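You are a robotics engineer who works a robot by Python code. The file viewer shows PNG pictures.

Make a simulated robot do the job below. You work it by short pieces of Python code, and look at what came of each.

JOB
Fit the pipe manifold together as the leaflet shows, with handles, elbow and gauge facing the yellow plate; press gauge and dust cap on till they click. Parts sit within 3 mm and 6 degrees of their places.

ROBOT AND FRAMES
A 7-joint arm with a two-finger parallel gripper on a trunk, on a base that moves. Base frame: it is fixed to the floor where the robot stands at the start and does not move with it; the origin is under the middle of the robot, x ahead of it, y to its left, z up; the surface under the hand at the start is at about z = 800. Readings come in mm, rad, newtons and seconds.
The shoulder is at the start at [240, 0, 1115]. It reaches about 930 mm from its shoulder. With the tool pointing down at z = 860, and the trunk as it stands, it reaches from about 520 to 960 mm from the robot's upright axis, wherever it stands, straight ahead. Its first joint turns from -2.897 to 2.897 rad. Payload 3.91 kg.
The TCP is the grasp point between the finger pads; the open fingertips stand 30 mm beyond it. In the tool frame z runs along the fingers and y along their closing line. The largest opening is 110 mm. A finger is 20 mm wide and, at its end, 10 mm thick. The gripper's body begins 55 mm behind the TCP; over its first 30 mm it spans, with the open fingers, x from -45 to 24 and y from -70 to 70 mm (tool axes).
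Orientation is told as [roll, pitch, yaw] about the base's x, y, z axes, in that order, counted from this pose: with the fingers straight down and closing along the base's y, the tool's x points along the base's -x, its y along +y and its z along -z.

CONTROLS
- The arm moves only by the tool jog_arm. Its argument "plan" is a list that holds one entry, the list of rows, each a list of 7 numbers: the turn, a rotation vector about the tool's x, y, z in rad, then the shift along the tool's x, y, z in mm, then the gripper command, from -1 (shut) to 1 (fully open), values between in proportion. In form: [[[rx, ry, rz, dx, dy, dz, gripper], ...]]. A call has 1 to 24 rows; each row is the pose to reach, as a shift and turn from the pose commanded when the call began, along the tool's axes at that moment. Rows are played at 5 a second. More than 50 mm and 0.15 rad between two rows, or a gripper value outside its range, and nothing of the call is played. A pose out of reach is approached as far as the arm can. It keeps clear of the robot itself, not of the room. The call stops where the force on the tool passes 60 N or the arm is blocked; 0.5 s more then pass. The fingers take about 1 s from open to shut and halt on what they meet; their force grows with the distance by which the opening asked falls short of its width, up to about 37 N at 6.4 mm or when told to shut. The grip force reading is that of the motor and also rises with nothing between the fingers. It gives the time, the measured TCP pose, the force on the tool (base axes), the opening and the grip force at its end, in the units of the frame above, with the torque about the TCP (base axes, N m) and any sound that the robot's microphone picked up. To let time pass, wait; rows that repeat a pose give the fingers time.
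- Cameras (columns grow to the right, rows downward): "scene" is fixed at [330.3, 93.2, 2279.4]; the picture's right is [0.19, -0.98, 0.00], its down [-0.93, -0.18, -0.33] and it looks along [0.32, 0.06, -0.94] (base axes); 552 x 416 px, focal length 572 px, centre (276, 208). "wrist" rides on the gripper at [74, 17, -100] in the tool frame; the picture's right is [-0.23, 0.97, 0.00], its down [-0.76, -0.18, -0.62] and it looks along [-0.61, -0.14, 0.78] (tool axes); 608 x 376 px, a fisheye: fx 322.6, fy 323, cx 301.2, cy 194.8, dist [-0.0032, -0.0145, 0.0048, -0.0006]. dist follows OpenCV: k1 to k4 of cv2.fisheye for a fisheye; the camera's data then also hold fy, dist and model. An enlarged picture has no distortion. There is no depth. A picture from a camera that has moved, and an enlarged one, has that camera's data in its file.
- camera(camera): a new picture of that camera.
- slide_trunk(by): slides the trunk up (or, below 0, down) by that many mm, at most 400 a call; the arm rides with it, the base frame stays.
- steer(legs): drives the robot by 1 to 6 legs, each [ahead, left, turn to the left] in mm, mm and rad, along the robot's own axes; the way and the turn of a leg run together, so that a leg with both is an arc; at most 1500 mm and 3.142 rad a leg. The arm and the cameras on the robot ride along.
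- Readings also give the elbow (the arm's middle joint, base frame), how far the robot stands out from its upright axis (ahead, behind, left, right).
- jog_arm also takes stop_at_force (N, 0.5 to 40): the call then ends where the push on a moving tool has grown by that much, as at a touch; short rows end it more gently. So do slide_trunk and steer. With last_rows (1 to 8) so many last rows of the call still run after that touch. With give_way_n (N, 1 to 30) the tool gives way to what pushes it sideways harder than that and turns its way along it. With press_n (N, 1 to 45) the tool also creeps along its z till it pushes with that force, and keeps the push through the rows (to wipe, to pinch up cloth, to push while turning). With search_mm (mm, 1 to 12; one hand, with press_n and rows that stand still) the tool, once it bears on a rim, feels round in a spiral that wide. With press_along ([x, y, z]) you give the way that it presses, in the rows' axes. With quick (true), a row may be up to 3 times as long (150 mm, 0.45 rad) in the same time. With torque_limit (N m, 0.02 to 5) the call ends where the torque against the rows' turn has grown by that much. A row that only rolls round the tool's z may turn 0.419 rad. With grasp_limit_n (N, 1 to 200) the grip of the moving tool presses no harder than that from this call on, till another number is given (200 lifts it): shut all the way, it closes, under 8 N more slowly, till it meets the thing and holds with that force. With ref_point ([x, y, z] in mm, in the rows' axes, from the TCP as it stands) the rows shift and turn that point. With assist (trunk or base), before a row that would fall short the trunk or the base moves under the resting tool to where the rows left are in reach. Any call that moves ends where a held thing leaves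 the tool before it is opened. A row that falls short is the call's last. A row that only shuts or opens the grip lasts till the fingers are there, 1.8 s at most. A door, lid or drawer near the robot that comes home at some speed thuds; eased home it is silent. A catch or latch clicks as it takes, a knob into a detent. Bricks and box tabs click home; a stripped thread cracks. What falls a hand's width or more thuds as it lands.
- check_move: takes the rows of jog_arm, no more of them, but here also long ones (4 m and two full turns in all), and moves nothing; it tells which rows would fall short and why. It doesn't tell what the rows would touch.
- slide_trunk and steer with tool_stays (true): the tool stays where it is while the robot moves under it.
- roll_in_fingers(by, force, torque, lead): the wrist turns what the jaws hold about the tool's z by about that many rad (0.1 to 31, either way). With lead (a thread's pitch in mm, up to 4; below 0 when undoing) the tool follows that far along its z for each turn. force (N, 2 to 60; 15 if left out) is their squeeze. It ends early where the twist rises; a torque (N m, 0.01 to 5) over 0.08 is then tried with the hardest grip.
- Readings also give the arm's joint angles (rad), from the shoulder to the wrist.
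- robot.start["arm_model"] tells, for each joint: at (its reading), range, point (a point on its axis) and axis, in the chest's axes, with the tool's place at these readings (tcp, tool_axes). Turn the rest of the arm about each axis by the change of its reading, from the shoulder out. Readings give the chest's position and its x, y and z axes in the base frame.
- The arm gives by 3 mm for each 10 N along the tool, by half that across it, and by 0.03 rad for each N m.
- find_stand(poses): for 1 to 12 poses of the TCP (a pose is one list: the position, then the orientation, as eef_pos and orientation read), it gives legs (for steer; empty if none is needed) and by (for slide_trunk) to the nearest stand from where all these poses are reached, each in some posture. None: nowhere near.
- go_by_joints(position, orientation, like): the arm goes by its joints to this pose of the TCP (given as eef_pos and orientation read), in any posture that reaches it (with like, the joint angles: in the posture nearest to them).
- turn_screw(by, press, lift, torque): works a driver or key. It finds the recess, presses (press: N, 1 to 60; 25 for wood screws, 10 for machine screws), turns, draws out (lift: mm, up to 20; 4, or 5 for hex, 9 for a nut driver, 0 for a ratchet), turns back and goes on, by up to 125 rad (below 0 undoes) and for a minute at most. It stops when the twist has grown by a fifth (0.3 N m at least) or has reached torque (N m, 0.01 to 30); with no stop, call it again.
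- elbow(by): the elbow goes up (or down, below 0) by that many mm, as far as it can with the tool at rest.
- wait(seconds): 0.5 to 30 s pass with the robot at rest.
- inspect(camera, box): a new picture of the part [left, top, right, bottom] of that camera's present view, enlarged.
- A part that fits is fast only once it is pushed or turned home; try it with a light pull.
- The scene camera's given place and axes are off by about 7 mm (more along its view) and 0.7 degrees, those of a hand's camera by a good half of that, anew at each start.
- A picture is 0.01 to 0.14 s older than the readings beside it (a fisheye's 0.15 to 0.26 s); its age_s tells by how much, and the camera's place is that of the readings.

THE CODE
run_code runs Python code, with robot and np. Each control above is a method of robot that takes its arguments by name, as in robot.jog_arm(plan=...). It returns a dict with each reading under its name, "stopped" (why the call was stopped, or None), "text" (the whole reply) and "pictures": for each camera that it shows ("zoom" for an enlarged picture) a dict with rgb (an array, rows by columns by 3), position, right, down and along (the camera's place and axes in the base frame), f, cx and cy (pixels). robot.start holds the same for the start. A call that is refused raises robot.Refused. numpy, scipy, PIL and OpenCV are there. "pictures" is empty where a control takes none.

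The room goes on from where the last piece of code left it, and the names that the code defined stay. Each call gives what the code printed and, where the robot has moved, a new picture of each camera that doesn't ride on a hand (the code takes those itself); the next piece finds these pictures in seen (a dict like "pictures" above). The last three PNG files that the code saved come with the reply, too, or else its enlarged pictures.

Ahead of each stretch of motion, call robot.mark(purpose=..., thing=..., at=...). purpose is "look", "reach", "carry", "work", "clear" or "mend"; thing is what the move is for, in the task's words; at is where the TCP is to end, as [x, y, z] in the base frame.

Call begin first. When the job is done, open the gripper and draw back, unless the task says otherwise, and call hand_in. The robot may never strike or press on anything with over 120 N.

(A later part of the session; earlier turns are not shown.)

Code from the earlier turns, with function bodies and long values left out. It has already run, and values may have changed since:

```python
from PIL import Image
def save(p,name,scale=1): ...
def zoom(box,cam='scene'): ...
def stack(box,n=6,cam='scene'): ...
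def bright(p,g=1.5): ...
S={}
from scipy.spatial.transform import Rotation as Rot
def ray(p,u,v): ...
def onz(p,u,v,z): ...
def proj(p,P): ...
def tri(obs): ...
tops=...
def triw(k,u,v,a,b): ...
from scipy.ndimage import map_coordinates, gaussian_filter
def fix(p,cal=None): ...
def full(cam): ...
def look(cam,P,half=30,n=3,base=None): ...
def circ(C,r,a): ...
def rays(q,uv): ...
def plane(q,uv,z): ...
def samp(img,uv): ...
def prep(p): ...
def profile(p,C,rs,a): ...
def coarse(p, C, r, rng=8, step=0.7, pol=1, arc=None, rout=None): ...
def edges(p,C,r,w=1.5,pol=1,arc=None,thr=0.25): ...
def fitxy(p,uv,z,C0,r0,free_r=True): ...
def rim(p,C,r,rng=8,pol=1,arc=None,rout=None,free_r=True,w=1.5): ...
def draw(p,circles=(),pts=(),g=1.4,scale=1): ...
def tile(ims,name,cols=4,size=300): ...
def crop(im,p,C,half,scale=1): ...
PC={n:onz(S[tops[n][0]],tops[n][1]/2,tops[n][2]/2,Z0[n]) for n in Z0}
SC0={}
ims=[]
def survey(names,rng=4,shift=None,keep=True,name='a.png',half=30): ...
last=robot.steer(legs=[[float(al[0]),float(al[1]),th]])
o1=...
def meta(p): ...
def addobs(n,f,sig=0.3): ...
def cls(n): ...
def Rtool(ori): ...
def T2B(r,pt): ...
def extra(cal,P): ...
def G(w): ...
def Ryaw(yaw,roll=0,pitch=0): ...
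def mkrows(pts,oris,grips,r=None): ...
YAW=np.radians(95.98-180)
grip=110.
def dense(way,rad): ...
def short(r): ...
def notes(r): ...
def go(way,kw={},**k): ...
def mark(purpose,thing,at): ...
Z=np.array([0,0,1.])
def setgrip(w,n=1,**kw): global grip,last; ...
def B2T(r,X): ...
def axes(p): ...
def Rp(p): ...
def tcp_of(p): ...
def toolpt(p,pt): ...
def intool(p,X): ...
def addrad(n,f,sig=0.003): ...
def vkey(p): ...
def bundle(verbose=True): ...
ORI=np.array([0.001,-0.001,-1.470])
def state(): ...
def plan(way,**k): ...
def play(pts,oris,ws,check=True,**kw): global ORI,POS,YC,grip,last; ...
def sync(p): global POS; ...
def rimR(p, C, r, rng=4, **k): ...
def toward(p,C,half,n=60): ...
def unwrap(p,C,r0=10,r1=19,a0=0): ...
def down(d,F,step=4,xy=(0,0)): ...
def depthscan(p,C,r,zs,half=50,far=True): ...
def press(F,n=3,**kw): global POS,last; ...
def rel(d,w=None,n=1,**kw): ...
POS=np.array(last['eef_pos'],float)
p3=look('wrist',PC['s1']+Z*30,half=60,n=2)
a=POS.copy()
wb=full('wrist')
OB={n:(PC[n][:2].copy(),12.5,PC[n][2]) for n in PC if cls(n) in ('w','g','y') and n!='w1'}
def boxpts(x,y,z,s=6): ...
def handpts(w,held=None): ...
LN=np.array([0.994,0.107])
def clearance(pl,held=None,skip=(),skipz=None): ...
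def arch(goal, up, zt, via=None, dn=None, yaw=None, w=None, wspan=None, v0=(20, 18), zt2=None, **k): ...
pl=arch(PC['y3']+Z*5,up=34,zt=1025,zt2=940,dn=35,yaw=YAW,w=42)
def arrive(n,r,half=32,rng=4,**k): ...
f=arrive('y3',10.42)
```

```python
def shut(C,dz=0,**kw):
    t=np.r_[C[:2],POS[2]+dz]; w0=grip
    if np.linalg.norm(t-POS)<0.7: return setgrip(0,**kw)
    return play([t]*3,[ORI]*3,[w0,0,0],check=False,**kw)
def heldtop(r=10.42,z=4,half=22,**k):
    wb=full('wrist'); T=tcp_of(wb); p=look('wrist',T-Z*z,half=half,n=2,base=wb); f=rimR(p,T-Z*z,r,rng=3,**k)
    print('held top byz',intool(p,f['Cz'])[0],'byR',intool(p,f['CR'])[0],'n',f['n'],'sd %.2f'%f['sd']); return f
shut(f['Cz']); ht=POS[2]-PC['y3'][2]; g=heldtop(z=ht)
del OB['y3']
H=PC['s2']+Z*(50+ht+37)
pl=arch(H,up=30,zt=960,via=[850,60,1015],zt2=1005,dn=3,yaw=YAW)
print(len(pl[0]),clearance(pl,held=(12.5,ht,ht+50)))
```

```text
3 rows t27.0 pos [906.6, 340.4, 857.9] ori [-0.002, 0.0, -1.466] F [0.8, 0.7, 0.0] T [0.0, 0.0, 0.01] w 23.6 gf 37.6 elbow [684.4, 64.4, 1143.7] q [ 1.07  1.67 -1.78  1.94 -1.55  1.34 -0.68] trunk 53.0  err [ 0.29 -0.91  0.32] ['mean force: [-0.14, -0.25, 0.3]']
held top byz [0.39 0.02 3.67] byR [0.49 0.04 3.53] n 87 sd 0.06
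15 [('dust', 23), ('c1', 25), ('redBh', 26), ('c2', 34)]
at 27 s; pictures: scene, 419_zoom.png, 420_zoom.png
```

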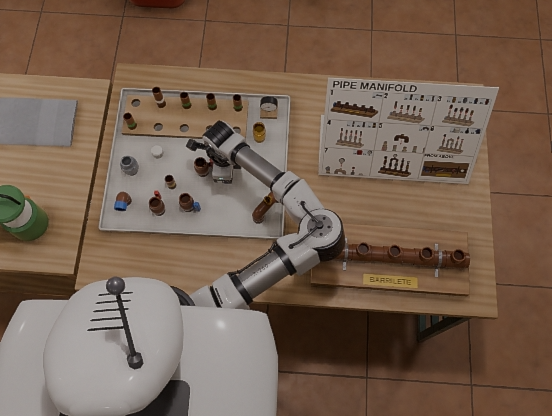

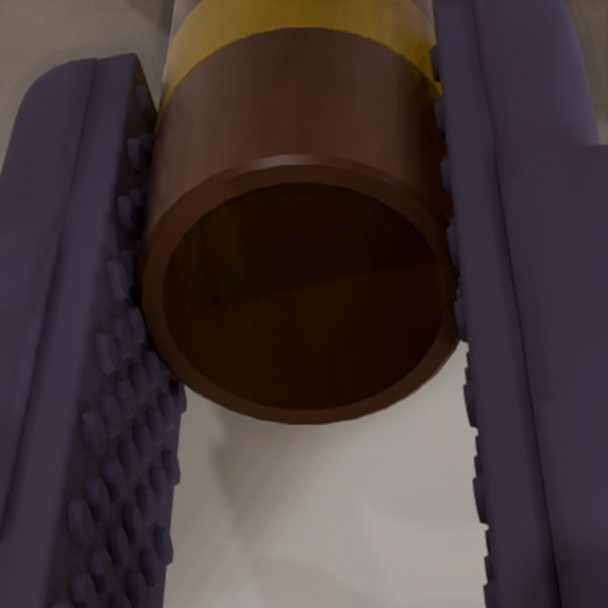

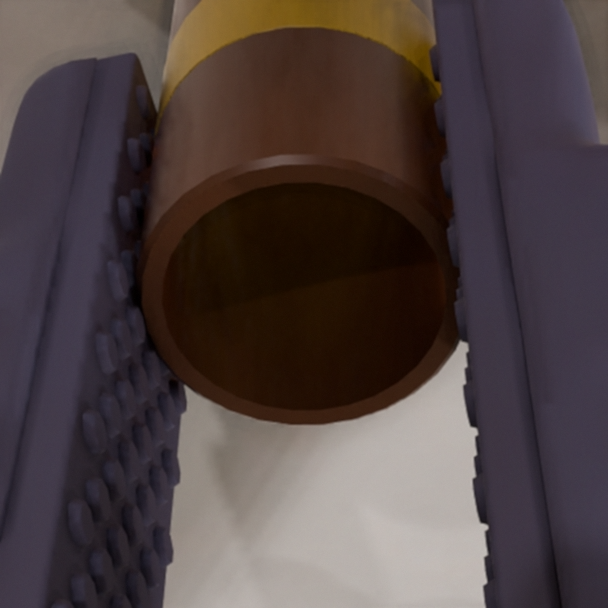

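```python
def aim_pipe(Sx,L,ht,rs=12.55):
    # pipe's lower end against the socket's bore edge, in one picture
    wb=full('wrist'); sync(wb); T=POS.copy()
    ps=look('wrist',Sx+Z*12,half=32,n=3,base=wb)
    pt=look('wrist',T-Z*ht,half=22,n=2,base=wb); ft=rimR(pt,T-Z*ht,10.42,rng=2)
    fs=rim(ps,Sx,rs,rng=4,arc=toward(ps,Sx,90),free_r=False); fs2=rim(ps,fs['C'],rs,rng=0,arc=toward(ps,Sx,95),w=.7)
    B=ft['Cz']-Z*(L-0.5)
    fb=rim(ps,B,12.5,rng=1.4,pol=0,arc=toward(ps,B,70),free_r=False,w=0.8)
    d=(fs['C']-fb['C'])[:2]
    print('top',intool(pt,ft['Cz'])[0],'byR z %.1f'%intool(pt,ft['CR'])[0,2],'end',intool(ps,fb['C'])[0],fb['n'],'| socket',fs['C'],fs['n'],'free',fs2['C'][:2],'r %.2f'%fs2['r'],'| shift',d,'gap %.1f'%(B[2]-Sx[2]))
    Image.fromarray(draw(ps,[(fs['C'],rs),(fb['C'],12.5)],scale=1.5,g=2)).save('a.png')
    return d,fs
mark('carry','yellow-banded pipe',PC['s2']+Z*(50+ht-16))
play(*pl)
d,fs=aim_pipe(PC['s2'],50,ht)
o=survey([],name='b.png') if 0 else None
C=np.r_[PC['s1'][:2],963.5]; p=look('wrist',C,half=30,n=2); f1=rimR(p,C,10.42,rng=5); print('col1 top',f1['Cz'],f1['CR'],f1['n'])
```

```text
15 rows t30.4 pos [751.1, -50.5, 982.5] ori [-0.002, 0.0, -1.466] F [-0.7, -0.7, 0.1] T [0.05, 0.0, 0.02] w 23.6 gf 37.7 elbow [390.8, -15.8, 1176.5] q [ 1.96  1.74 -1.51  1.83 -1.4   1.59 -1.66] trunk 53.0  err [-0.02 -0.69  1.91] []
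top [0.35 0.03 3.67] byR z 3.5 end [ 0.36  0.04 53.17] 59 | socket [750.54 -49.56 889.93] 60 free [750.53 -49.62] r 12.59 | shift [-0.41  1.08] gap 39.9
col1 top [741.91  29.28 963.5 ] [741.6   29.32 961.61] 54
at 30 s; pictures: scene, a.png
```

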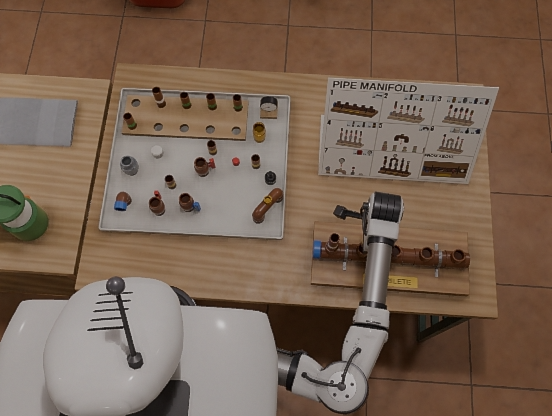

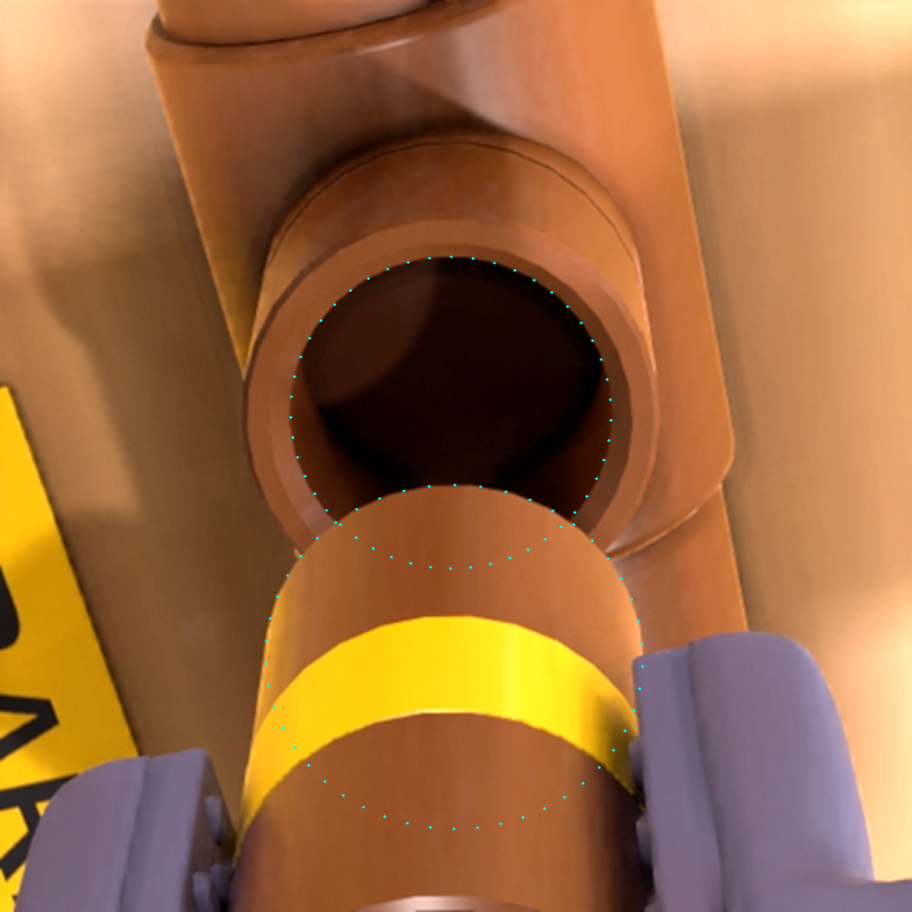

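```python
def insert(d,zend,F=8,over=5,yaw=None):
    global POS
    a=POS.copy(); D=a[2]-zend+over; n=int(np.ceil(D/5))
    k=np.clip((np.arange(n)+1)/3,0,1)
    pts=[a+np.array([d[0]*k[i],d[1]*k[i],-D*(i+1)/n]) for i in range(n)]
    y1=ORI[2] if yaw is None else yaw
    oris=[[ORI[0],ORI[1],ORI[2]+(y1-ORI[2])*k[i]] for i in range(n)]
    play(pts,oris,[grip]*n,stop_at_force=F)
    wb=full('wrist'); T=tcp_of(wb); z=(T[2]+last['eef_pos'][2])/2
    POS=np.r_[pts[-1][:2],z]; print('seat z %.1f, expected %.1f, diff %.1f'%(z,zend,z-zend)); return z-zend
insert([-0.4,1.2],PC['s2'][2]-16.3+50+ht)
p=look('wrist',PC['s2']+Z*20,half=45,n=2); save(bright(p,1.5),'a.png',1)
```

```text
13 rows t33.8 pos [749.9, -49.8, 927.9] ori [0.0, -0.002, -1.466] F [1.3, -0.7, 1.3] T [-0.02, -0.02, -0.02] w 23.6 gf 37.0 elbow [389.2, -24.8, 1149.7] q [ 1.96  1.67 -1.6   1.85 -1.48  1.51 -1.65] trunk 53.0 STOPPED stopped in row 13: the force on the tool changed by as much as was asked; the commanded pose now lies on the row's line, as far along as the tool got err [-0.7  -0.04  5.61] ["stopped in row 13: the force on the tool changed by as much as was asked; the commanded pose now lies on the row's line, as far along as the tool got"]
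seat z 927.4, expected 927.3, diff 0.1
at 34 s; pictures: scene, a.png
```

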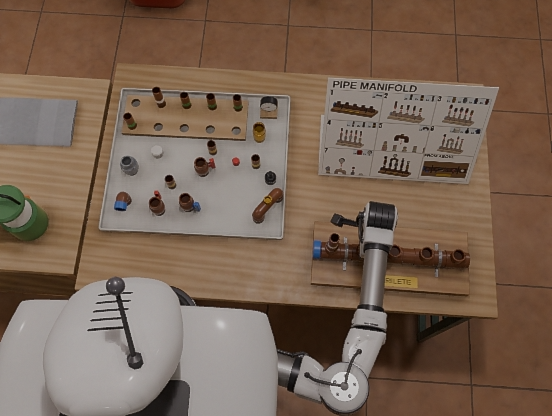

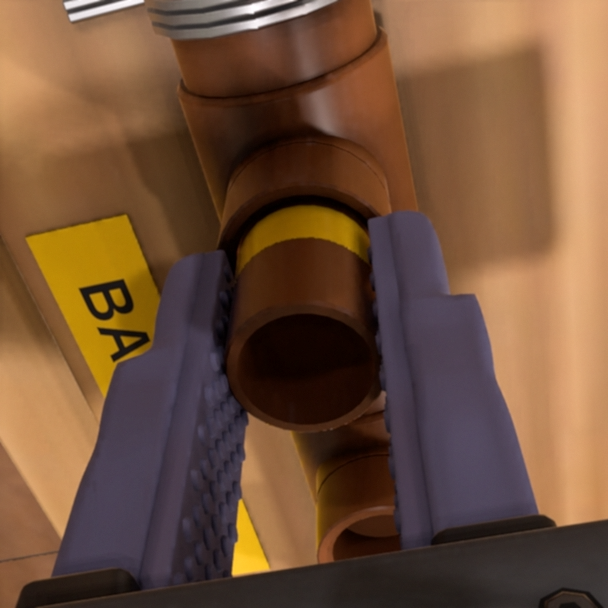

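```python
def release(thing,w,col=None,top=None,r=17):
    mark('clear',thing,POS+Z*40); setgrip(w)
    if col: OB[col]=(OB[col][0],r,top)
def safe(pl,held=None,skip=(),m=8):
    c=clearance(pl,held=held,skip=skip); print(len(pl[0]),'rows; clearance',c)
    if c[0][1]<m: raise RuntimeError('too tight')
    return pl
release('yellow-banded pipe',42,'c2',924)
pl=safe(arch(PC['g3']+Z*5,up=32,zt=1000,via=[860,70,1010],zt2=965,dn=35,yaw=YAW,w=42),skip=('c2','g3'))
mark('reach','green-banded pipe',PC['g3']+Z*5); play(*pl)
f=arrive('g3',10.42)
```

```text
grip t34.5 pos [749.8, -49.8, 926.7] ori [0.0, -0.002, -1.466] F [-1.0, -0.4, -0.7] T [0.01, -0.05, 0.0] w 41.6 gf 0.0 elbow [388.6, -26.1, 1149.7] q [ 1.96  1.67 -1.6   1.85 -1.48  1.51 -1.65] trunk 53.0  ['mean force: [0.46, -0.73, 0.29]', "joints allow a turn about the tool's z of: [4.712, -1.222]"]
18 rows; clearance [('c1', 17), ('c2', 19), ('g3', 25), ('g2', 55)]
18 rows t38.5 pos [1127.7, 358.9, 877.8] ori [-0.002, 0.0, -1.466] F [0.2, 0.0, 0.2] T [-0.02, -0.03, 0.0] w 41.6 gf 0.0 elbow [792.7, 228.6, 1116.2] q [ 0.52  1.59 -1.72  0.86 -1.46  1.47 -1.21] trunk 53.0  err [-0.1   1.66 -0.84] []
g3 byz [ 1.04 -0.76  4.4 ] byR [-0.81 -1.25  7.01] r 10.17 n 90 sd 0.03 vs map [-0.49  2.63]
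at 39 s; pictures: scene, a.png
```

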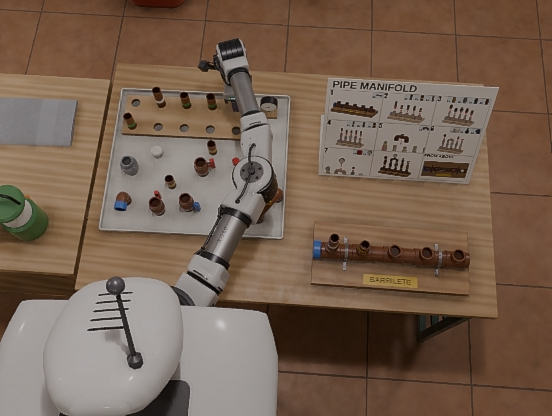

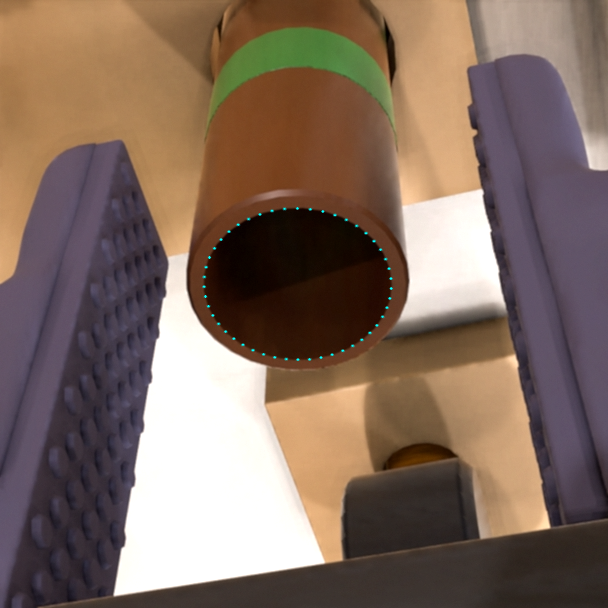

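```python
f=arrive('g3',10.42)
r=robot.wait(seconds=0.5); print(short(r))
f=arrive('g3',10.42)
```

```text
g3 byz [ 1.05 -0.76  4.4 ] byR [-0.75 -1.24  6.94] r 10.18 n 90 sd 0.02 vs map [-0.49  2.63]
t39.0 pos [1127.6, 359.0, 877.9] ori [0.0, -0.002, -1.466] F [0.3, 0.2, 0.6] T [0.0, 0.0, -0.01] w 41.6 gf 0.0 elbow [792.7, 228.6, 1116.2] q [ 0.52  1.59 -1.72  0.86 -1.46  1.47 -1.21] trunk 53.0 
g3 byz [-1.76 -1.4   4.5 ] byR [-0.99 -1.2   3.45] r 10.52 n 90 sd 0.03 vs map [-0.88 -0.03]
at 39 s; pictures: scene, a.png
```

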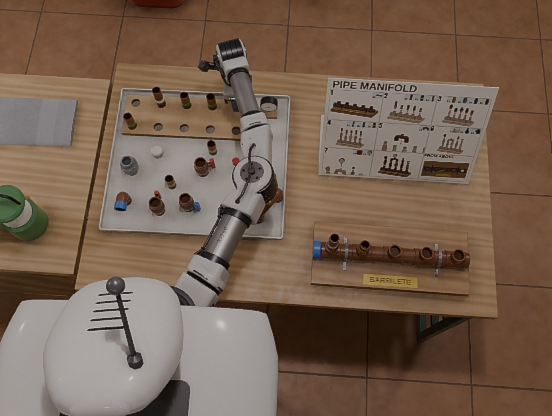

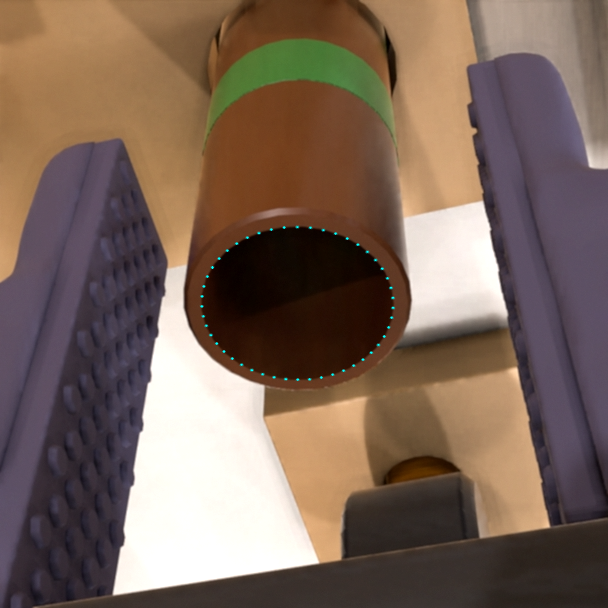

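```python
def settle():
    global last
    last=robot.wait(seconds=0.5)
def grab_pipe(n,f):
    shut(f['CR']); g=heldtop(z=4); ht=float(intool(g['p'],g['CR'])[0,2]); OB.pop(n,None)
    assert 22<last['width']<26; return ht
ht=grab_pipe('g3',f)
H=PC['s3']+Z*(70+ht+35)
pl=safe(arch(H,up=35,zt=990,via=[865,40,1030],zt2=1022,dn=3,yaw=YAW),held=(12.5,ht,ht+70))
mark('carry','green-banded pipe',PC['s3']+Z*(70+ht-16)); play(*pl); settle()
d,fs=aim_pipe(PC['s3'],70,ht)
```

```text
3 rows t40.1 pos [1126.1, 357.0, 877.8] ori [0.0, -0.002, -1.466] F [0.0, -0.1, -0.6] T [-0.01, -0.04, 0.0] w 23.5 gf 37.2 elbow [790.5, 225.6, 1116.5] q [ 0.53  1.59 -1.72  0.87 -1.46  1.47 -1.21] trunk 53.0  err [-0.94 -0.99 -0.34] ['mean force: [-0.1, 0.26, -0.29]']
held top byz [0.44 0.04 4.  ] byR [0.79 0.13 3.51] n 87 sd 0.03
19 rows; clearance [('c2', 32), ('c3', 32), ('gauge', 44), ('g2', 49)]
19 rows t44.4 pos [758.3, -131.5, 998.3] ori [0.0, -0.002, -1.466] F [-0.4, 0.0, 0.7] T [0.0, 0.01, -0.02] w 23.5 gf 37.0 elbow [414.8, -21.8, 1173.7] q [ 1.89  1.74 -1.52  1.53 -1.41  1.63 -1.89] trunk 53.0  err [-1.51 -2.28 -0.14] []
top [-0.07  0.1   3.51] byR z -3.4 end [ 0.72 -0.02 73.01] 60 | socket [ 758.56 -127.79  889.93] 43 free [ 758.56 -127.78] r 12.54 | shift [0.37 2.18] gap 35.3
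at 45 s; pictures: scene, a.png
```

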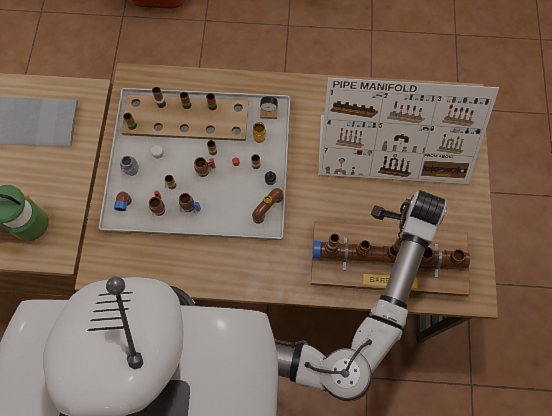

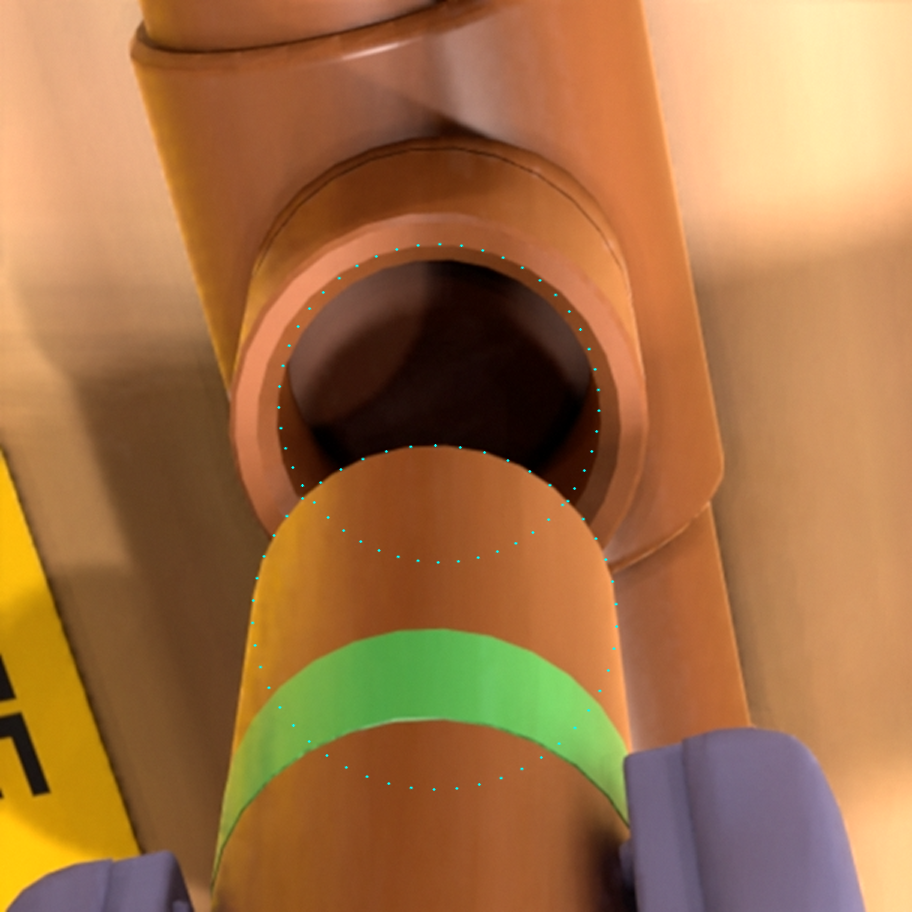

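```python
def prepl(p):
    if 'l' not in p: p['l']=gaussian_filter(np.log(np.asarray(p['rgb'],float)+12),(1.0,1.0,0))
    return p['l']
def meta(p): return {k:v for k,v in p.items() if k not in('rgb','g','l')}
def multi(p,C,rings,rng=4,cap=0.45,dzs=(0,)):
    # rings: (r, dz, polarity, angles); best shift of all rings together
    q=fix(p); g=prepl(p); C=np.array(C,float)
    def score(D,e):
        s=0
        for r,dz,pol,a in rings:
            f=lambda rr: samp(g,proj(q,(circ(C+Z*dz,rr,a)[None]+D[:,None]).reshape(-1,3)).reshape(len(D),len(a),2))
            df=f(r+e)-f(r-e); v=np.linalg.norm(df,axis=-1) if pol==0 else pol*df.sum(-1)/1.7
            s=s+np.tanh(v/cap).mean(1)
        return s
    gx=np.arange(-rng,rng+1e-6,0.3); D=np.array([(x,y,0) for x in gx for y in gx]); b=D[np.argmax(score(D,0.3))]
    gx=np.arange(-.42,.43,0.06); D=b+np.array([(x,y,z) for x in gx for y in gx for z in dzs]); s=score(D,0.18)
    return C+D[np.argmax(s)],float(s.max())
def sock_rings(p,C,half=95,rb=12.57): a=toward(p,C,half,48); return [(rb,0,1,a),(14.1,2.0,0,a),(15.65,2.0,0,a)]
def aim_pipe(Sx,L,ht,rs=12.57,rng=4):
    wb=full('wrist'); sync(wb); T=POS.copy()
    ps=look('wrist',Sx+Z*12,half=32,n=3,base=wb)
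    C,s=multi(ps,Sx,sock_rings(ps,Sx),rng)
    fs=rim(ps,C,rs,rng=0,arc=toward(ps,Sx,90),free_r=False,w=0.5)
    B0=toolpt(ps,HT+np.array([0,0,L-.5]))[0]
    B,sb_=multi(ps,B0,[(12.5,0,0,toward(ps,B0,70,48))],1.2)
    d=(C-B)[:2]
    print('end',intool(ps,B)[0],'pred',HT[:2],'| socket',C,'score %.2f'%s,'edge fit',fs['C'][:2],fs['n'],'| shift',d,'gap %.1f'%(B[2]-Sx[2]))
    Image.fromarray(draw(ps,[(C,rs),(C+Z*2,14.1),(B,12.5)],scale=1.5,g=2)).save('a.png')
    return d,C
HT=np.array([0.79,0.13,3.51])
def grab_pipe(n,f):
    global HT
    shut(f['CR']); g=heldtop(z=4); HT=intool(g['p'],g['CR'])[0]; OB.pop(n,None)
    assert 22<last['width']<26 and abs(HT[2]-4.5)<3; return float(HT[2])
d,C=aim_pipe(PC['s3'],70,ht)
```

```text
end [ 0.69 -0.06 73.01] pred [0.79 0.13] | socket [ 758.39 -128.84  889.93] score 1.78 edge fit [ 758.41 -128.94] 58 | shift [0.24 1.17] gap 35.3
at 45 s; pictures: a.png
```

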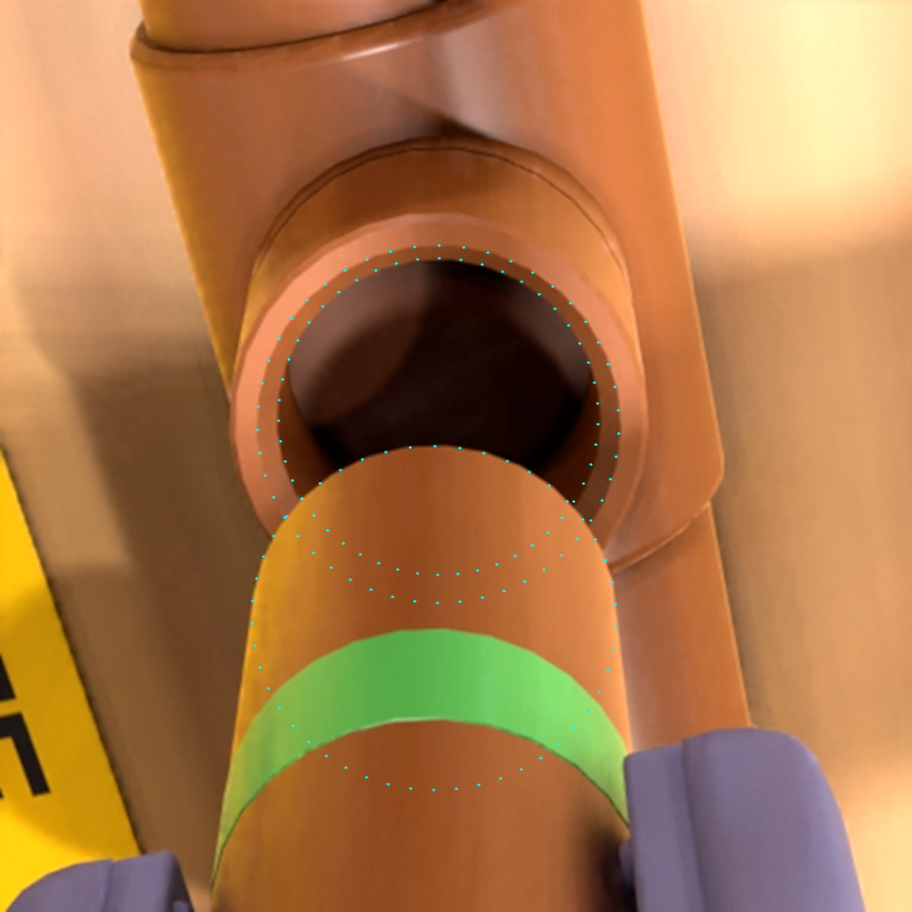

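```python
e=insert(d,PC['s3'][2]-16.3+70+ht); assert abs(e)<2
release('green-banded pipe',42,'c3',944)
pl=safe(arch(PC['g2']+Z*5,up=32,zt=1010,via=[865,40,1015],zt2=965,dn=35,yaw=YAW,w=42),skip=('c3','g2'))
mark('reach','green-banded pipe',PC['g2']+Z*5); play(*pl)
f=arrive('g2',10.42); assert f['n']>70
ht=grab_pipe('g2',f)
H=PC['s4']+Z*(70+ht+35)
pl=safe(arch(H,up=35,zt=990,via=[875,-10,1030],zt2=1022,dn=3,yaw=YAW),held=(12.5,ht,ht+70))
mark('carry','green-banded pipe',PC['s4']+Z*(70+ht-16)); play(*pl); settle()
d,C=aim_pipe(PC['s4'],70,ht)
```

```text
12 rows t48.2 pos [760.4, -129.2, 947.4] ori [0.0, -0.002, -1.466] F [0.5, 0.0, 1.4] T [0.0, 0.02, 0.03] w 23.5 gf 37.1 elbow [412.0, -24.4, 1151.3] q [ 1.9   1.67 -1.58  1.57 -1.47  1.56 -1.87] trunk 53.0 STOPPED stopped in row 12: the force on the tool changed by as much as was asked; the commanded pose now lies on the row's line, as far along as the tool got err [1.83 0.24 5.26] ["stopped in row 12: the force on the tool changed by as much as was asked; the commanded pose now lies on the row's line, as far along as the tool got"]
seat z 947.2, expected 947.1, diff 0.0
grip t49.0 pos [758.3, -130.0, 946.5] ori [0.0, -0.002, -1.466] F [0.6, -0.3, 0.9] T [-0.03, -0.05, 0.01] w 41.5 gf 0.1 elbow [413.4, -24.5, 1149.2] q [ 1.9   1.67 -1.58  1.57 -1.47  1.56 -1.87] trunk 53.0  ['mean force: [-0.13, -0.1, 0.26]', "joints allow a turn about the tool's z of: [4.887, -1.047]"]
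21 rows; clearance [('c3', 13), ('g2', 23), ('c1', 54), ('g1', 55)]
21 rows t53.7 pos [1117.8, 430.7, 877.4] ori [0.0, -0.002, -1.466] F [-0.2, 0.0, 0.4] T [0.0, 0.01, -0.01] w 41.5 gf 0.1 elbow [796.9, 261.9, 1116.0] q [ 0.42  1.59 -1.72  0.88 -1.46  1.47 -1.1 ] trunk 53.0  err [-0.25 -0.86 -1.24] []
g2 byz [ 0.07 -2.15  4.26] byR [ 0.54 -2.02  3.6 ] r 10.49 n 90 sd 0.02 vs map [-0.38 -0.17]
3 rows t55.0 pos [1116.6, 430.5, 878.3] ori [0.0, -0.002, -1.466] F [-0.8, 0.5, -0.2] T [-0.02, 0.02, -0.02] w 23.6 gf 36.6 elbow [797.3, 258.9, 1115.9] q [ 0.44  1.59 -1.72  0.9  -1.46  1.47 -1.08] trunk 53.0  err [-1.15 -1.38  0.41] ['mean force: [0.11, -0.2, 0.01]']
held top byz [-0.19  0.37  4.  ] byR [ 5.02  1.65 -3.22] n 63 sd 0.15
Traceback (most recent call last):
  File "code42", line 7, in <module>
    ht=grab_pipe('g2',f)
  File "code41", line 35, in grab_pipe
    assert 22<last['width']<26 and abs(HT[2]-4.5)<3; return float(HT[2])
           ^^^^^^^^^^^^^^^^^^^^^^^^^^^^^^^^^^^^^^^^
AssertionError
at 55 s; pictures: scene, a.png
```

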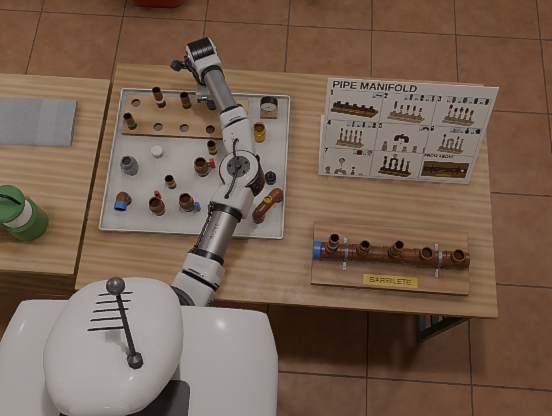

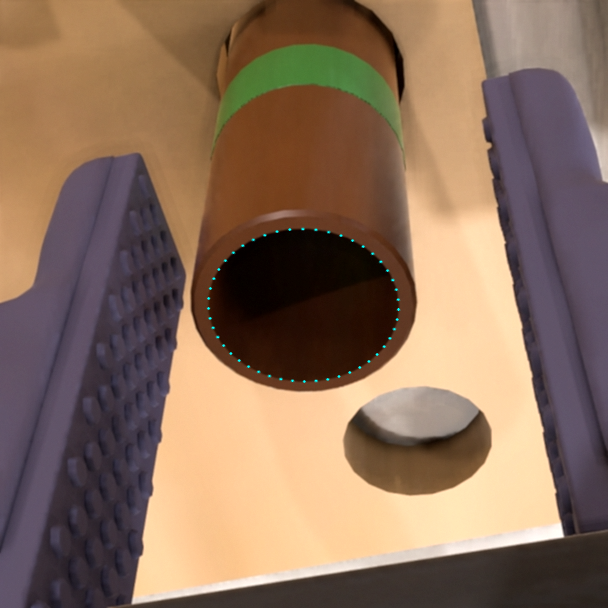

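```python
ALL=np.linspace(0,2*np.pi,64,endpoint=False)
def rim3(p,C,r,rng=3,arc=None,dz=4,extra_rings=()):
    # rim of known radius in 3-D: search along the line of sight as well
    o=fix(p)['position']; C=np.array(C,float); best=None; a=ALL if arc is None else arc
    for e in np.arange(-dz,dz+.1,2.0):
        C0=C+(C-o)/(o[2]-C[2])*e
        X,s=multi(p,C0,[(r,0,1,a),*extra_rings],rng)
        if best is None or s>best[1]: best=(X,s)
    f=rim(p,best[0],r,rng=0,arc=arc,w=0.5); f['CR']=o+(f['C']-o)*r/f['r']; f['Cz']=o+(f['C']-o)*(C[2]-o[2])/(f['C'][2]-o[2]); return f
def heldtop(r=10.44,z=4,half=22,**k):
    wb=full('wrist'); T=tcp_of(wb); p=look('wrist',T-Z*z,half=half,n=3,base=wb); f=rim3(p,T-Z*z,r,rng=2,**k)
    print('held top',intool(p,f['CR'])[0],'n',f['n'],'sd %.2f'%f['sd']); Image.fromarray(draw(p,[(f['C'],f['r'])],g=2)).save('b.png'); return f
g=heldtop(); HT=intool(g['p'],g['CR'])[0]; ht=float(HT[2]); assert abs(ht-4)<2
H=PC['s4']+Z*(70+ht+35)
pl=safe(arch(H,up=35,zt=990,via=[875,-10,1030],zt2=1022,dn=3,yaw=YAW),held=(12.5,ht,ht+70))
mark('carry','green-banded pipe',PC['s4']+Z*(70+ht-16)); play(*pl); settle()
d,C=aim_pipe(PC['s4'],70,ht)
```

```text
held top [0.65 0.   3.94] n 89 sd 0.05
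21 rows; clearance [('c3', 16), ('c4', 32), ('g1', 49), ('brass', 56)]
21 rows t59.6 pos [766.0, -208.8, 997.1] ori [0.0, -0.002, -1.464] F [-0.3, -0.1, 0.9] T [0.03, 0.0, -0.01] w 23.6 gf 37.4 elbow [456.2, -24.6, 1171.5] q [ 1.77  1.72 -1.55  1.19 -1.44  1.65 -2.12] trunk 53.0  err [-2.51 -0.17 -1.77] []
end [ 0.72 -0.11 73.44] pred [0.65 0.  ] | socket [ 767.03 -209.45  889.93] score 1.75 edge fit [ 767.02 -209.62] 60 | shift [ 1.03 -0.46] gap 35.1
at 60 s; pictures: scene, b.png, a.png
```

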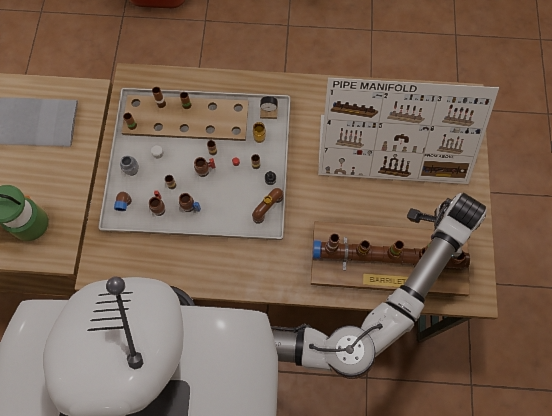

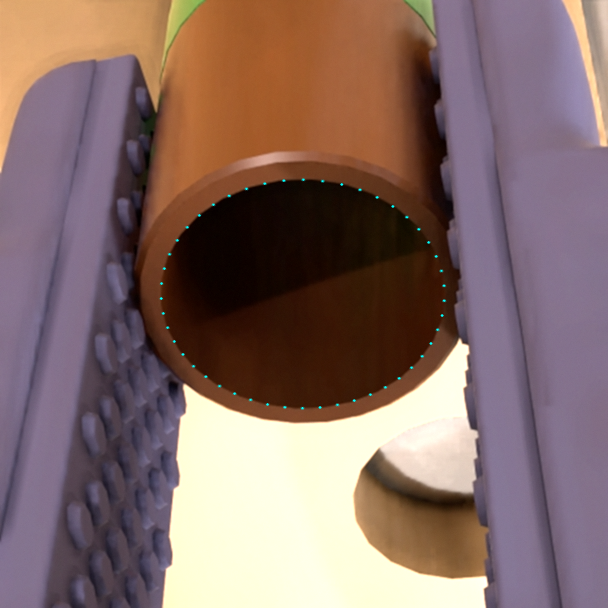

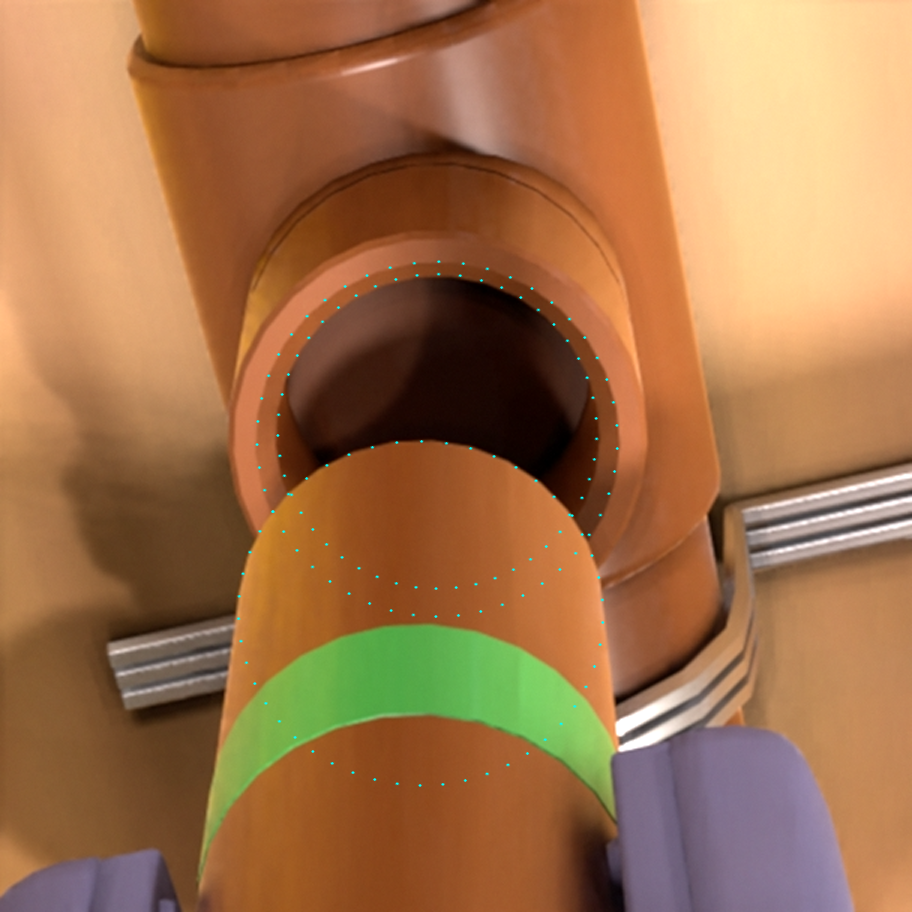

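```python
e=insert(d,PC['s4'][2]-16.3+70+ht); assert abs(e)<2
release('green-banded pipe',42,'c4',944)
pl=safe(arch(PC['y2']+Z*5,up=34,zt=1012,via=[860,-20,1010],zt2=945,dn=35,yaw=YAW,w=42),skip=('c4','y2'))
mark('reach','yellow-banded pipe',PC['y2']+Z*5); play(*pl)
f=arrive('y2',10.44); assert f['n']>70
ht=grab_pipe('y2',f)
H=PC['s5']+Z*(50+ht+35)
pl=safe(arch(H,up=35,zt=960,via=[880,-150,1015],zt2=1003,dn=3,yaw=YAW),held=(12.5,ht,ht+50))
mark('carry','yellow-banded pipe',PC['s5']+Z*(50+ht-16)); play(*pl); settle()
d,C=aim_pipe(PC['s5'],50,ht)
```

```text
12 rows t62.8 pos [767.5, -210.4, 946.3] ori [0.002, -0.004, -1.465] F [0.1, -0.1, 7.6] T [-0.02, 0.0, -0.05] w 23.6 gf 37.1 elbow [456.3, -26.4, 1144.8] q [ 1.78  1.66 -1.6   1.21 -1.48  1.58 -2.11] trunk 53.0  err [ 0.26 -0.46  3.73] []
seat z 946.5, expected 947.6, diff -1.1
grip t64.4 pos [767.5, -210.3, 946.4] ori [0.0, -0.003, -1.465] F [-0.3, -0.2, 0.7] T [0.02, -0.01, 0.01] w 41.5 gf 0.0 elbow [456.3, -26.4, 1144.8] q [ 1.78  1.66 -1.6   1.21 -1.48  1.58 -2.11] trunk 53.0  ['mean force: [0.14, -0.19, 0.33]', "joints allow a turn about the tool's z of: [5.061, -0.873]"]
18 rows; clearance [('barb', 16), ('c4', 17), ('y2', 24), ('brass', 26)]
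18 rows t68.4 pos [962.8, 271.3, 856.3] ori [0.0, -0.003, -1.465] F [0.6, -0.5, 0.1] T [-0.03, 0.03, -0.03] w 41.5 gf 0.0 elbow [680.5, 61.3, 1125.7] q [ 1.09  1.62 -1.75  1.71 -1.55  1.39 -0.93] trunk 53.0  err [-0.14 -0.58 -2.61] []
y2 byz [ 0.04 -1.65  1.8 ] byR [ 3.54 -0.7  -2.97] r 10.95 n 57 sd 0.14 vs map [-0.47  0.07]
Traceback (most recent call last):
  File "code44", line 6, in <module>
    f=arrive('y2',10.44); assert f['n']>70
                                 ^^^^^^^^^
AssertionError
at 68 s; pictures: scene, a.png
```

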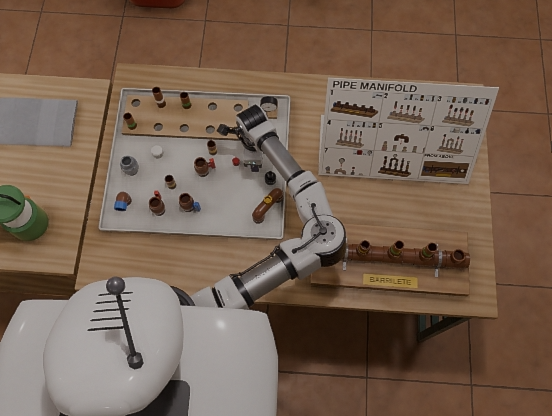

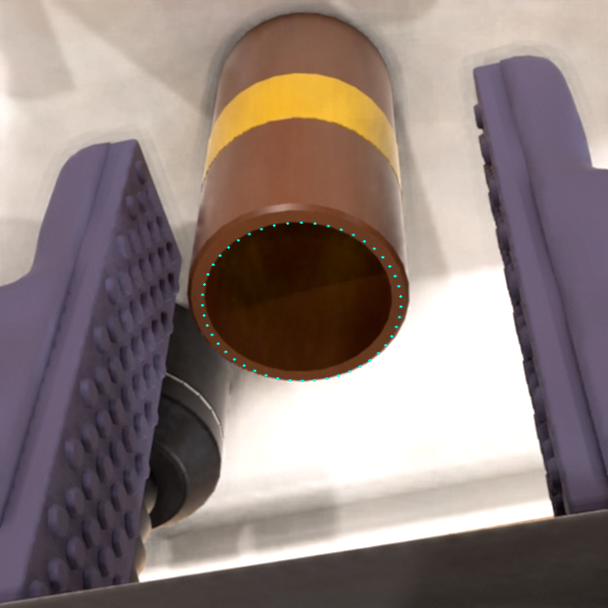

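```python
def arrive(n,r,half=32,rng=4,**k):
    wb=full('wrist'); sync(wb)
    p=look('wrist',PC[n],half=half,n=2,base=wb); f=rim3(p,PC[n],r,rng=rng,**k)
    print(n,'byz',intool(p,f['Cz'])[0],'byR',intool(p,f['CR'])[0],'n %d sd %.2f'%(f['n'],f['sd']),'vs map',(f['CR']-PC[n]))
    Image.fromarray(draw(p,[(f['C'],f['r'])],scale=1,g=1.6)).save('c.png'); return f
f=arrive('y2',10.44,extra_rings=[(12.1,0,0,ALL)]); assert f['n']>70
def grab_pipe(n,f,dz=0):
    global HT
    shut(f['CR'],dz); g=heldtop(z=4); HT=intool(g['p'],g['CR'])[0]; OB.pop(n,None)
    assert 22<last['width']<26 and abs(HT[2]-4.5)<3.5 and g['n']>65; return float(HT[2])
ht=grab_pipe('y2',f,dz=1.5)
H=PC['s5']+Z*(50+ht+35)
pl=safe(arch(H,up=35,zt=960,via=[880,-150,1015],zt2=1003,dn=3,yaw=YAW),held=(12.5,ht,ht+50))
mark('carry','yellow-banded pipe',PC['s5']+Z*(50+ht-16)); play(*pl); settle()
d,C=aim_pipe(PC['s5'],50,ht)
```

```text
y2 byz [ 0.87 -1.84  1.8 ] byR [-0.66 -2.27  3.91] n 90 sd 0.02 vs map [-1.01 -0.7  -2.11]
3 rows t69.7 pos [962.6, 272.2, 856.8] ori [0.0, -0.004, -1.465] F [0.0, -1.0, 0.7] T [0.02, 0.01, 0.01] w 23.5 gf 36.9 elbow [678.2, 57.2, 1128.1] q [ 1.1   1.62 -1.75  1.72 -1.55  1.39 -0.93] trunk 53.0  err [ 0.67  1.02 -0.41] ['mean force: [-0.37, -0.35, 0.1]']
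held top [0.91 0.03 3.36] n 86 sd 0.03
18 rows; clearance [('barb', 17), ('c4', 26), ('c5', 32), ('dust', 34)]
18 rows t73.7 pos [776.7, -288.4, 979.0] ori [0.0, -0.003, -1.465] F [-0.5, 0.8, 0.0] T [0.0, -0.03, -0.02] w 23.5 gf 36.7 elbow [544.6, -16.4, 1153.0] q [ 1.53  1.69 -1.61  0.62 -1.48  1.64 -2.45] trunk 53.0  err [-0.49 -0.36  0.72] []
end [ 0.86 -0.03 52.86] pred [0.91 0.03] | socket [ 775.89 -287.66  889.93] score 1.85 edge fit [ 775.89 -287.79] 60 | shift [-0.54 -0.85] gap 35.5
at 74 s; pictures: scene, c.png, b.png, a.png
```

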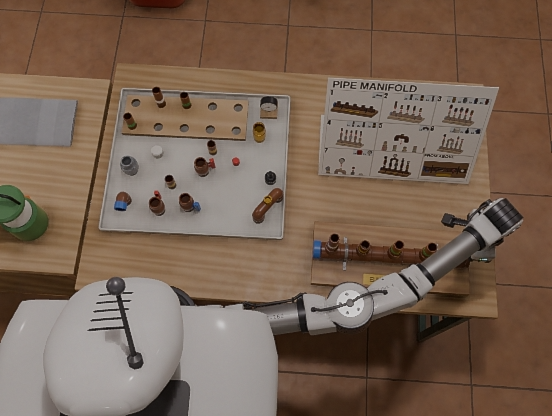

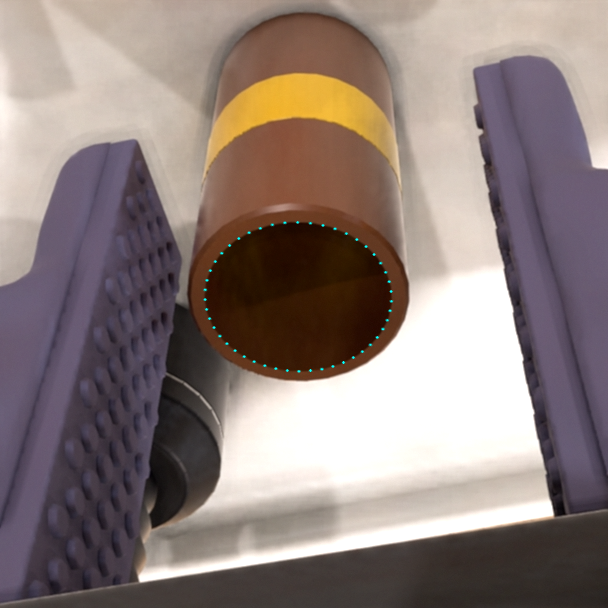

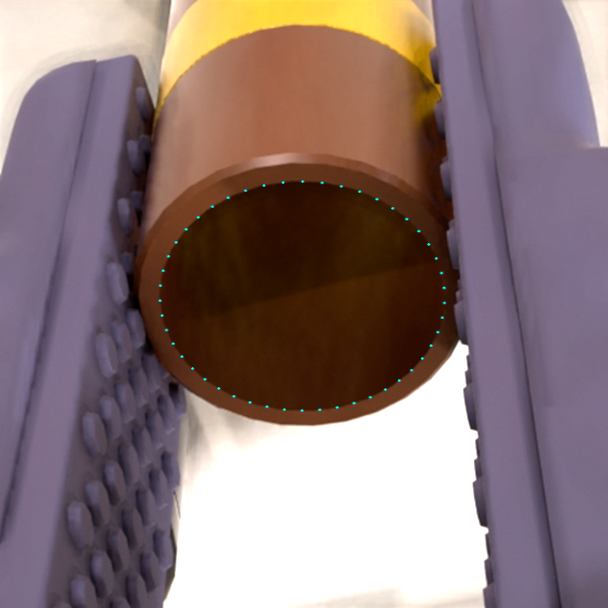

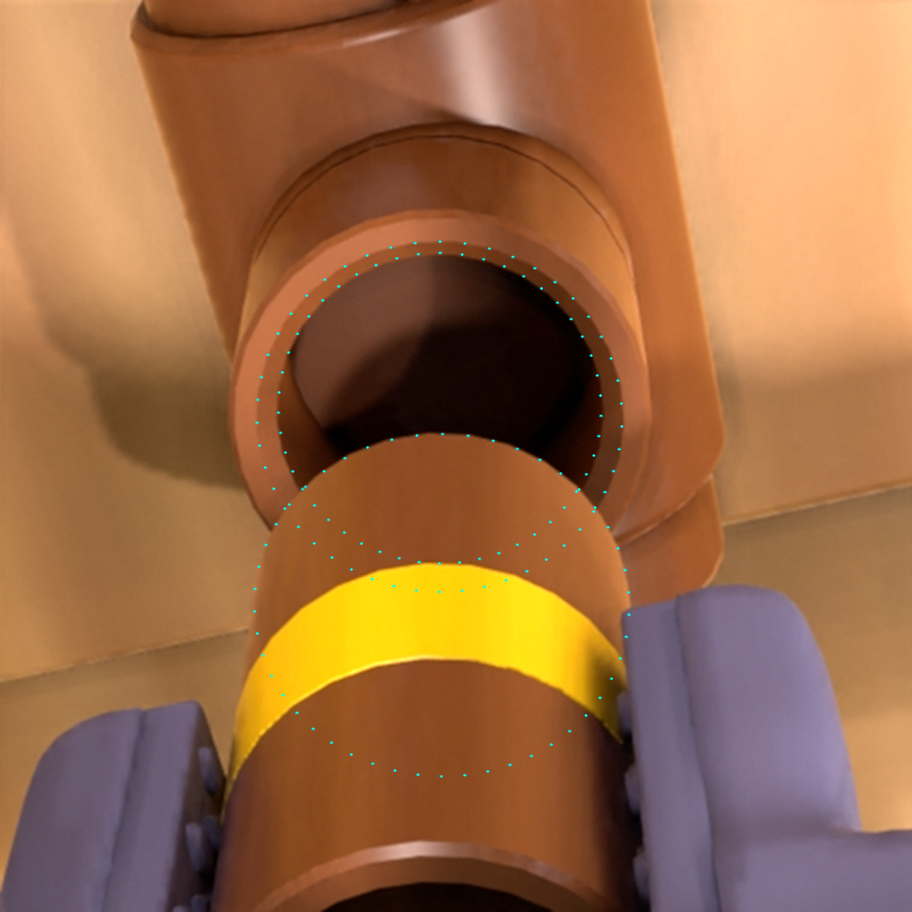

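```python
e=insert(d,PC['s5'][2]-16.3+50+ht,over=6.5); assert abs(e)<2
release('yellow-banded pipe',50,'c5',924)
for n in ('redA','redB','blue','union','brass'): print(n,PC[n])
ims=[]
for n in ('redB','union','brass'):
    p=o1[n]['p']; f=rim3(p,PC[n],12.65,rng=3); C=f['Cz']
    print(n,'near-side steps',depthscan(p,C,16.2,np.arange(-40,0,0.1),40,far=False))
    ims.append(draw(p,[(C,12.65),(C+Z*2,15.7),(C-Z*12,16.2)],g=1.3))
tile(ims,'a.png',3,450)
ims=[]
for n in ('redA','blue','union','brass'):
    p=look('scene',PC[n]-Z*30,half=60,n=3); C=PC[n]
    ims.append(draw(p,[(C,12.65),(np.r_[C[:2],804],16.2)],g=1.3))
tile(ims,'b.png',2,600)
```

```text
12 rows t76.7 pos [776.8, -287.8, 942.3] ori [0.0, -0.004, -1.465] F [-1.1, 0.1, 0.4] T [0.0, -0.04, 0.01] w 23.5 gf 37.1 elbow [537.4, -17.7, 1138.0] q [ 1.54  1.64 -1.62  0.65 -1.49  1.59 -2.43] trunk 54.0 STOPPED stopped in row 10: the force on the tool changed by as much as was asked; the commanded pose now lies on the row's line, as far along as the tool got err [ 0.74  0.62 21.82] ["stopped in row 10: the force on the tool changed by as much as was asked; the commanded pose now lies on the row's line, as far along as the tool got"]
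seat z 942.9, expected 927.0, diff 15.9
Traceback (most recent call last):
  File "code46", line 2, in <module>
    e=insert(d,PC['s5'][2]-16.3+50+ht,over=6.5); assert abs(e)<2
                                                        ^^^^^^^^
AssertionError
at 77 s; pictures: scene
```

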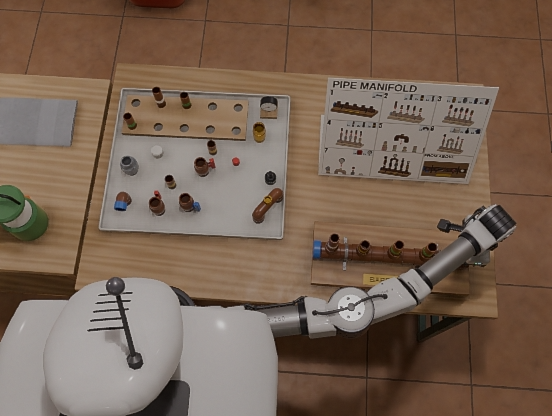

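```python
wb=full('wrist'); ps=look('wrist',PC['s5'],half=28,n=4,base=wb)
a=toward(ps,PC['s5'],60,48)
C,s=multi(ps,PC['s5'],[(14.1,2.0,0,a),(15.65,2.0,0,a)],3); B0=toolpt(ps,HT+np.array([0,0,49.5]))[0]
print(C,s,B0,'shift',C-B0)
g=heldtop()
Image.fromarray(draw(ps,[(C+Z*2,14.1),(C+Z*2,15.65),(B0,12.5)],scale=2,g=2)).save('a.png')
print(robot.wait(seconds=0.5)['text'])
```

```text
[ 776.89 -290.26  889.93] 1.4420091569556224 [ 777.07 -288.13  890.61] shift [-0.18 -2.13 -0.68]
held top [0.76 0.   3.5 ] n 87 sd 0.05
time_s: 77.2
eef_pos: [776.9, -287.8, 942.3]
orientation: [0.0, -0.004, -1.465]
force: [0.6, -0.2, -0.2]
mean force: [0.1, -0.18, 0.55]
wrist_torque: [-0.02, 0.01, -0.02]
width: 23.5
grasp_force: 37.0
joint angles: [1.543, 1.639, -1.625, 0.651, -1.489, 1.59, -2.433]
elbow: [538.6, -14.2, 1134.7]
trunk travel left (down, up): [-629.0, 54.0]
robot x, y, heading: [204.9, 297.3, 0.136]
stands out: [541.0, 340.0, 340.0, 712.0]
chest position: [345.4, 320.1, 1113.9]
chest axes: [[0.9908, 0.135, 0.0], [-0.135, 0.9908, 0.0], [0.0, 0.0, 1.0]]
at 77 s; pictures: scene, b.png, a.png
```

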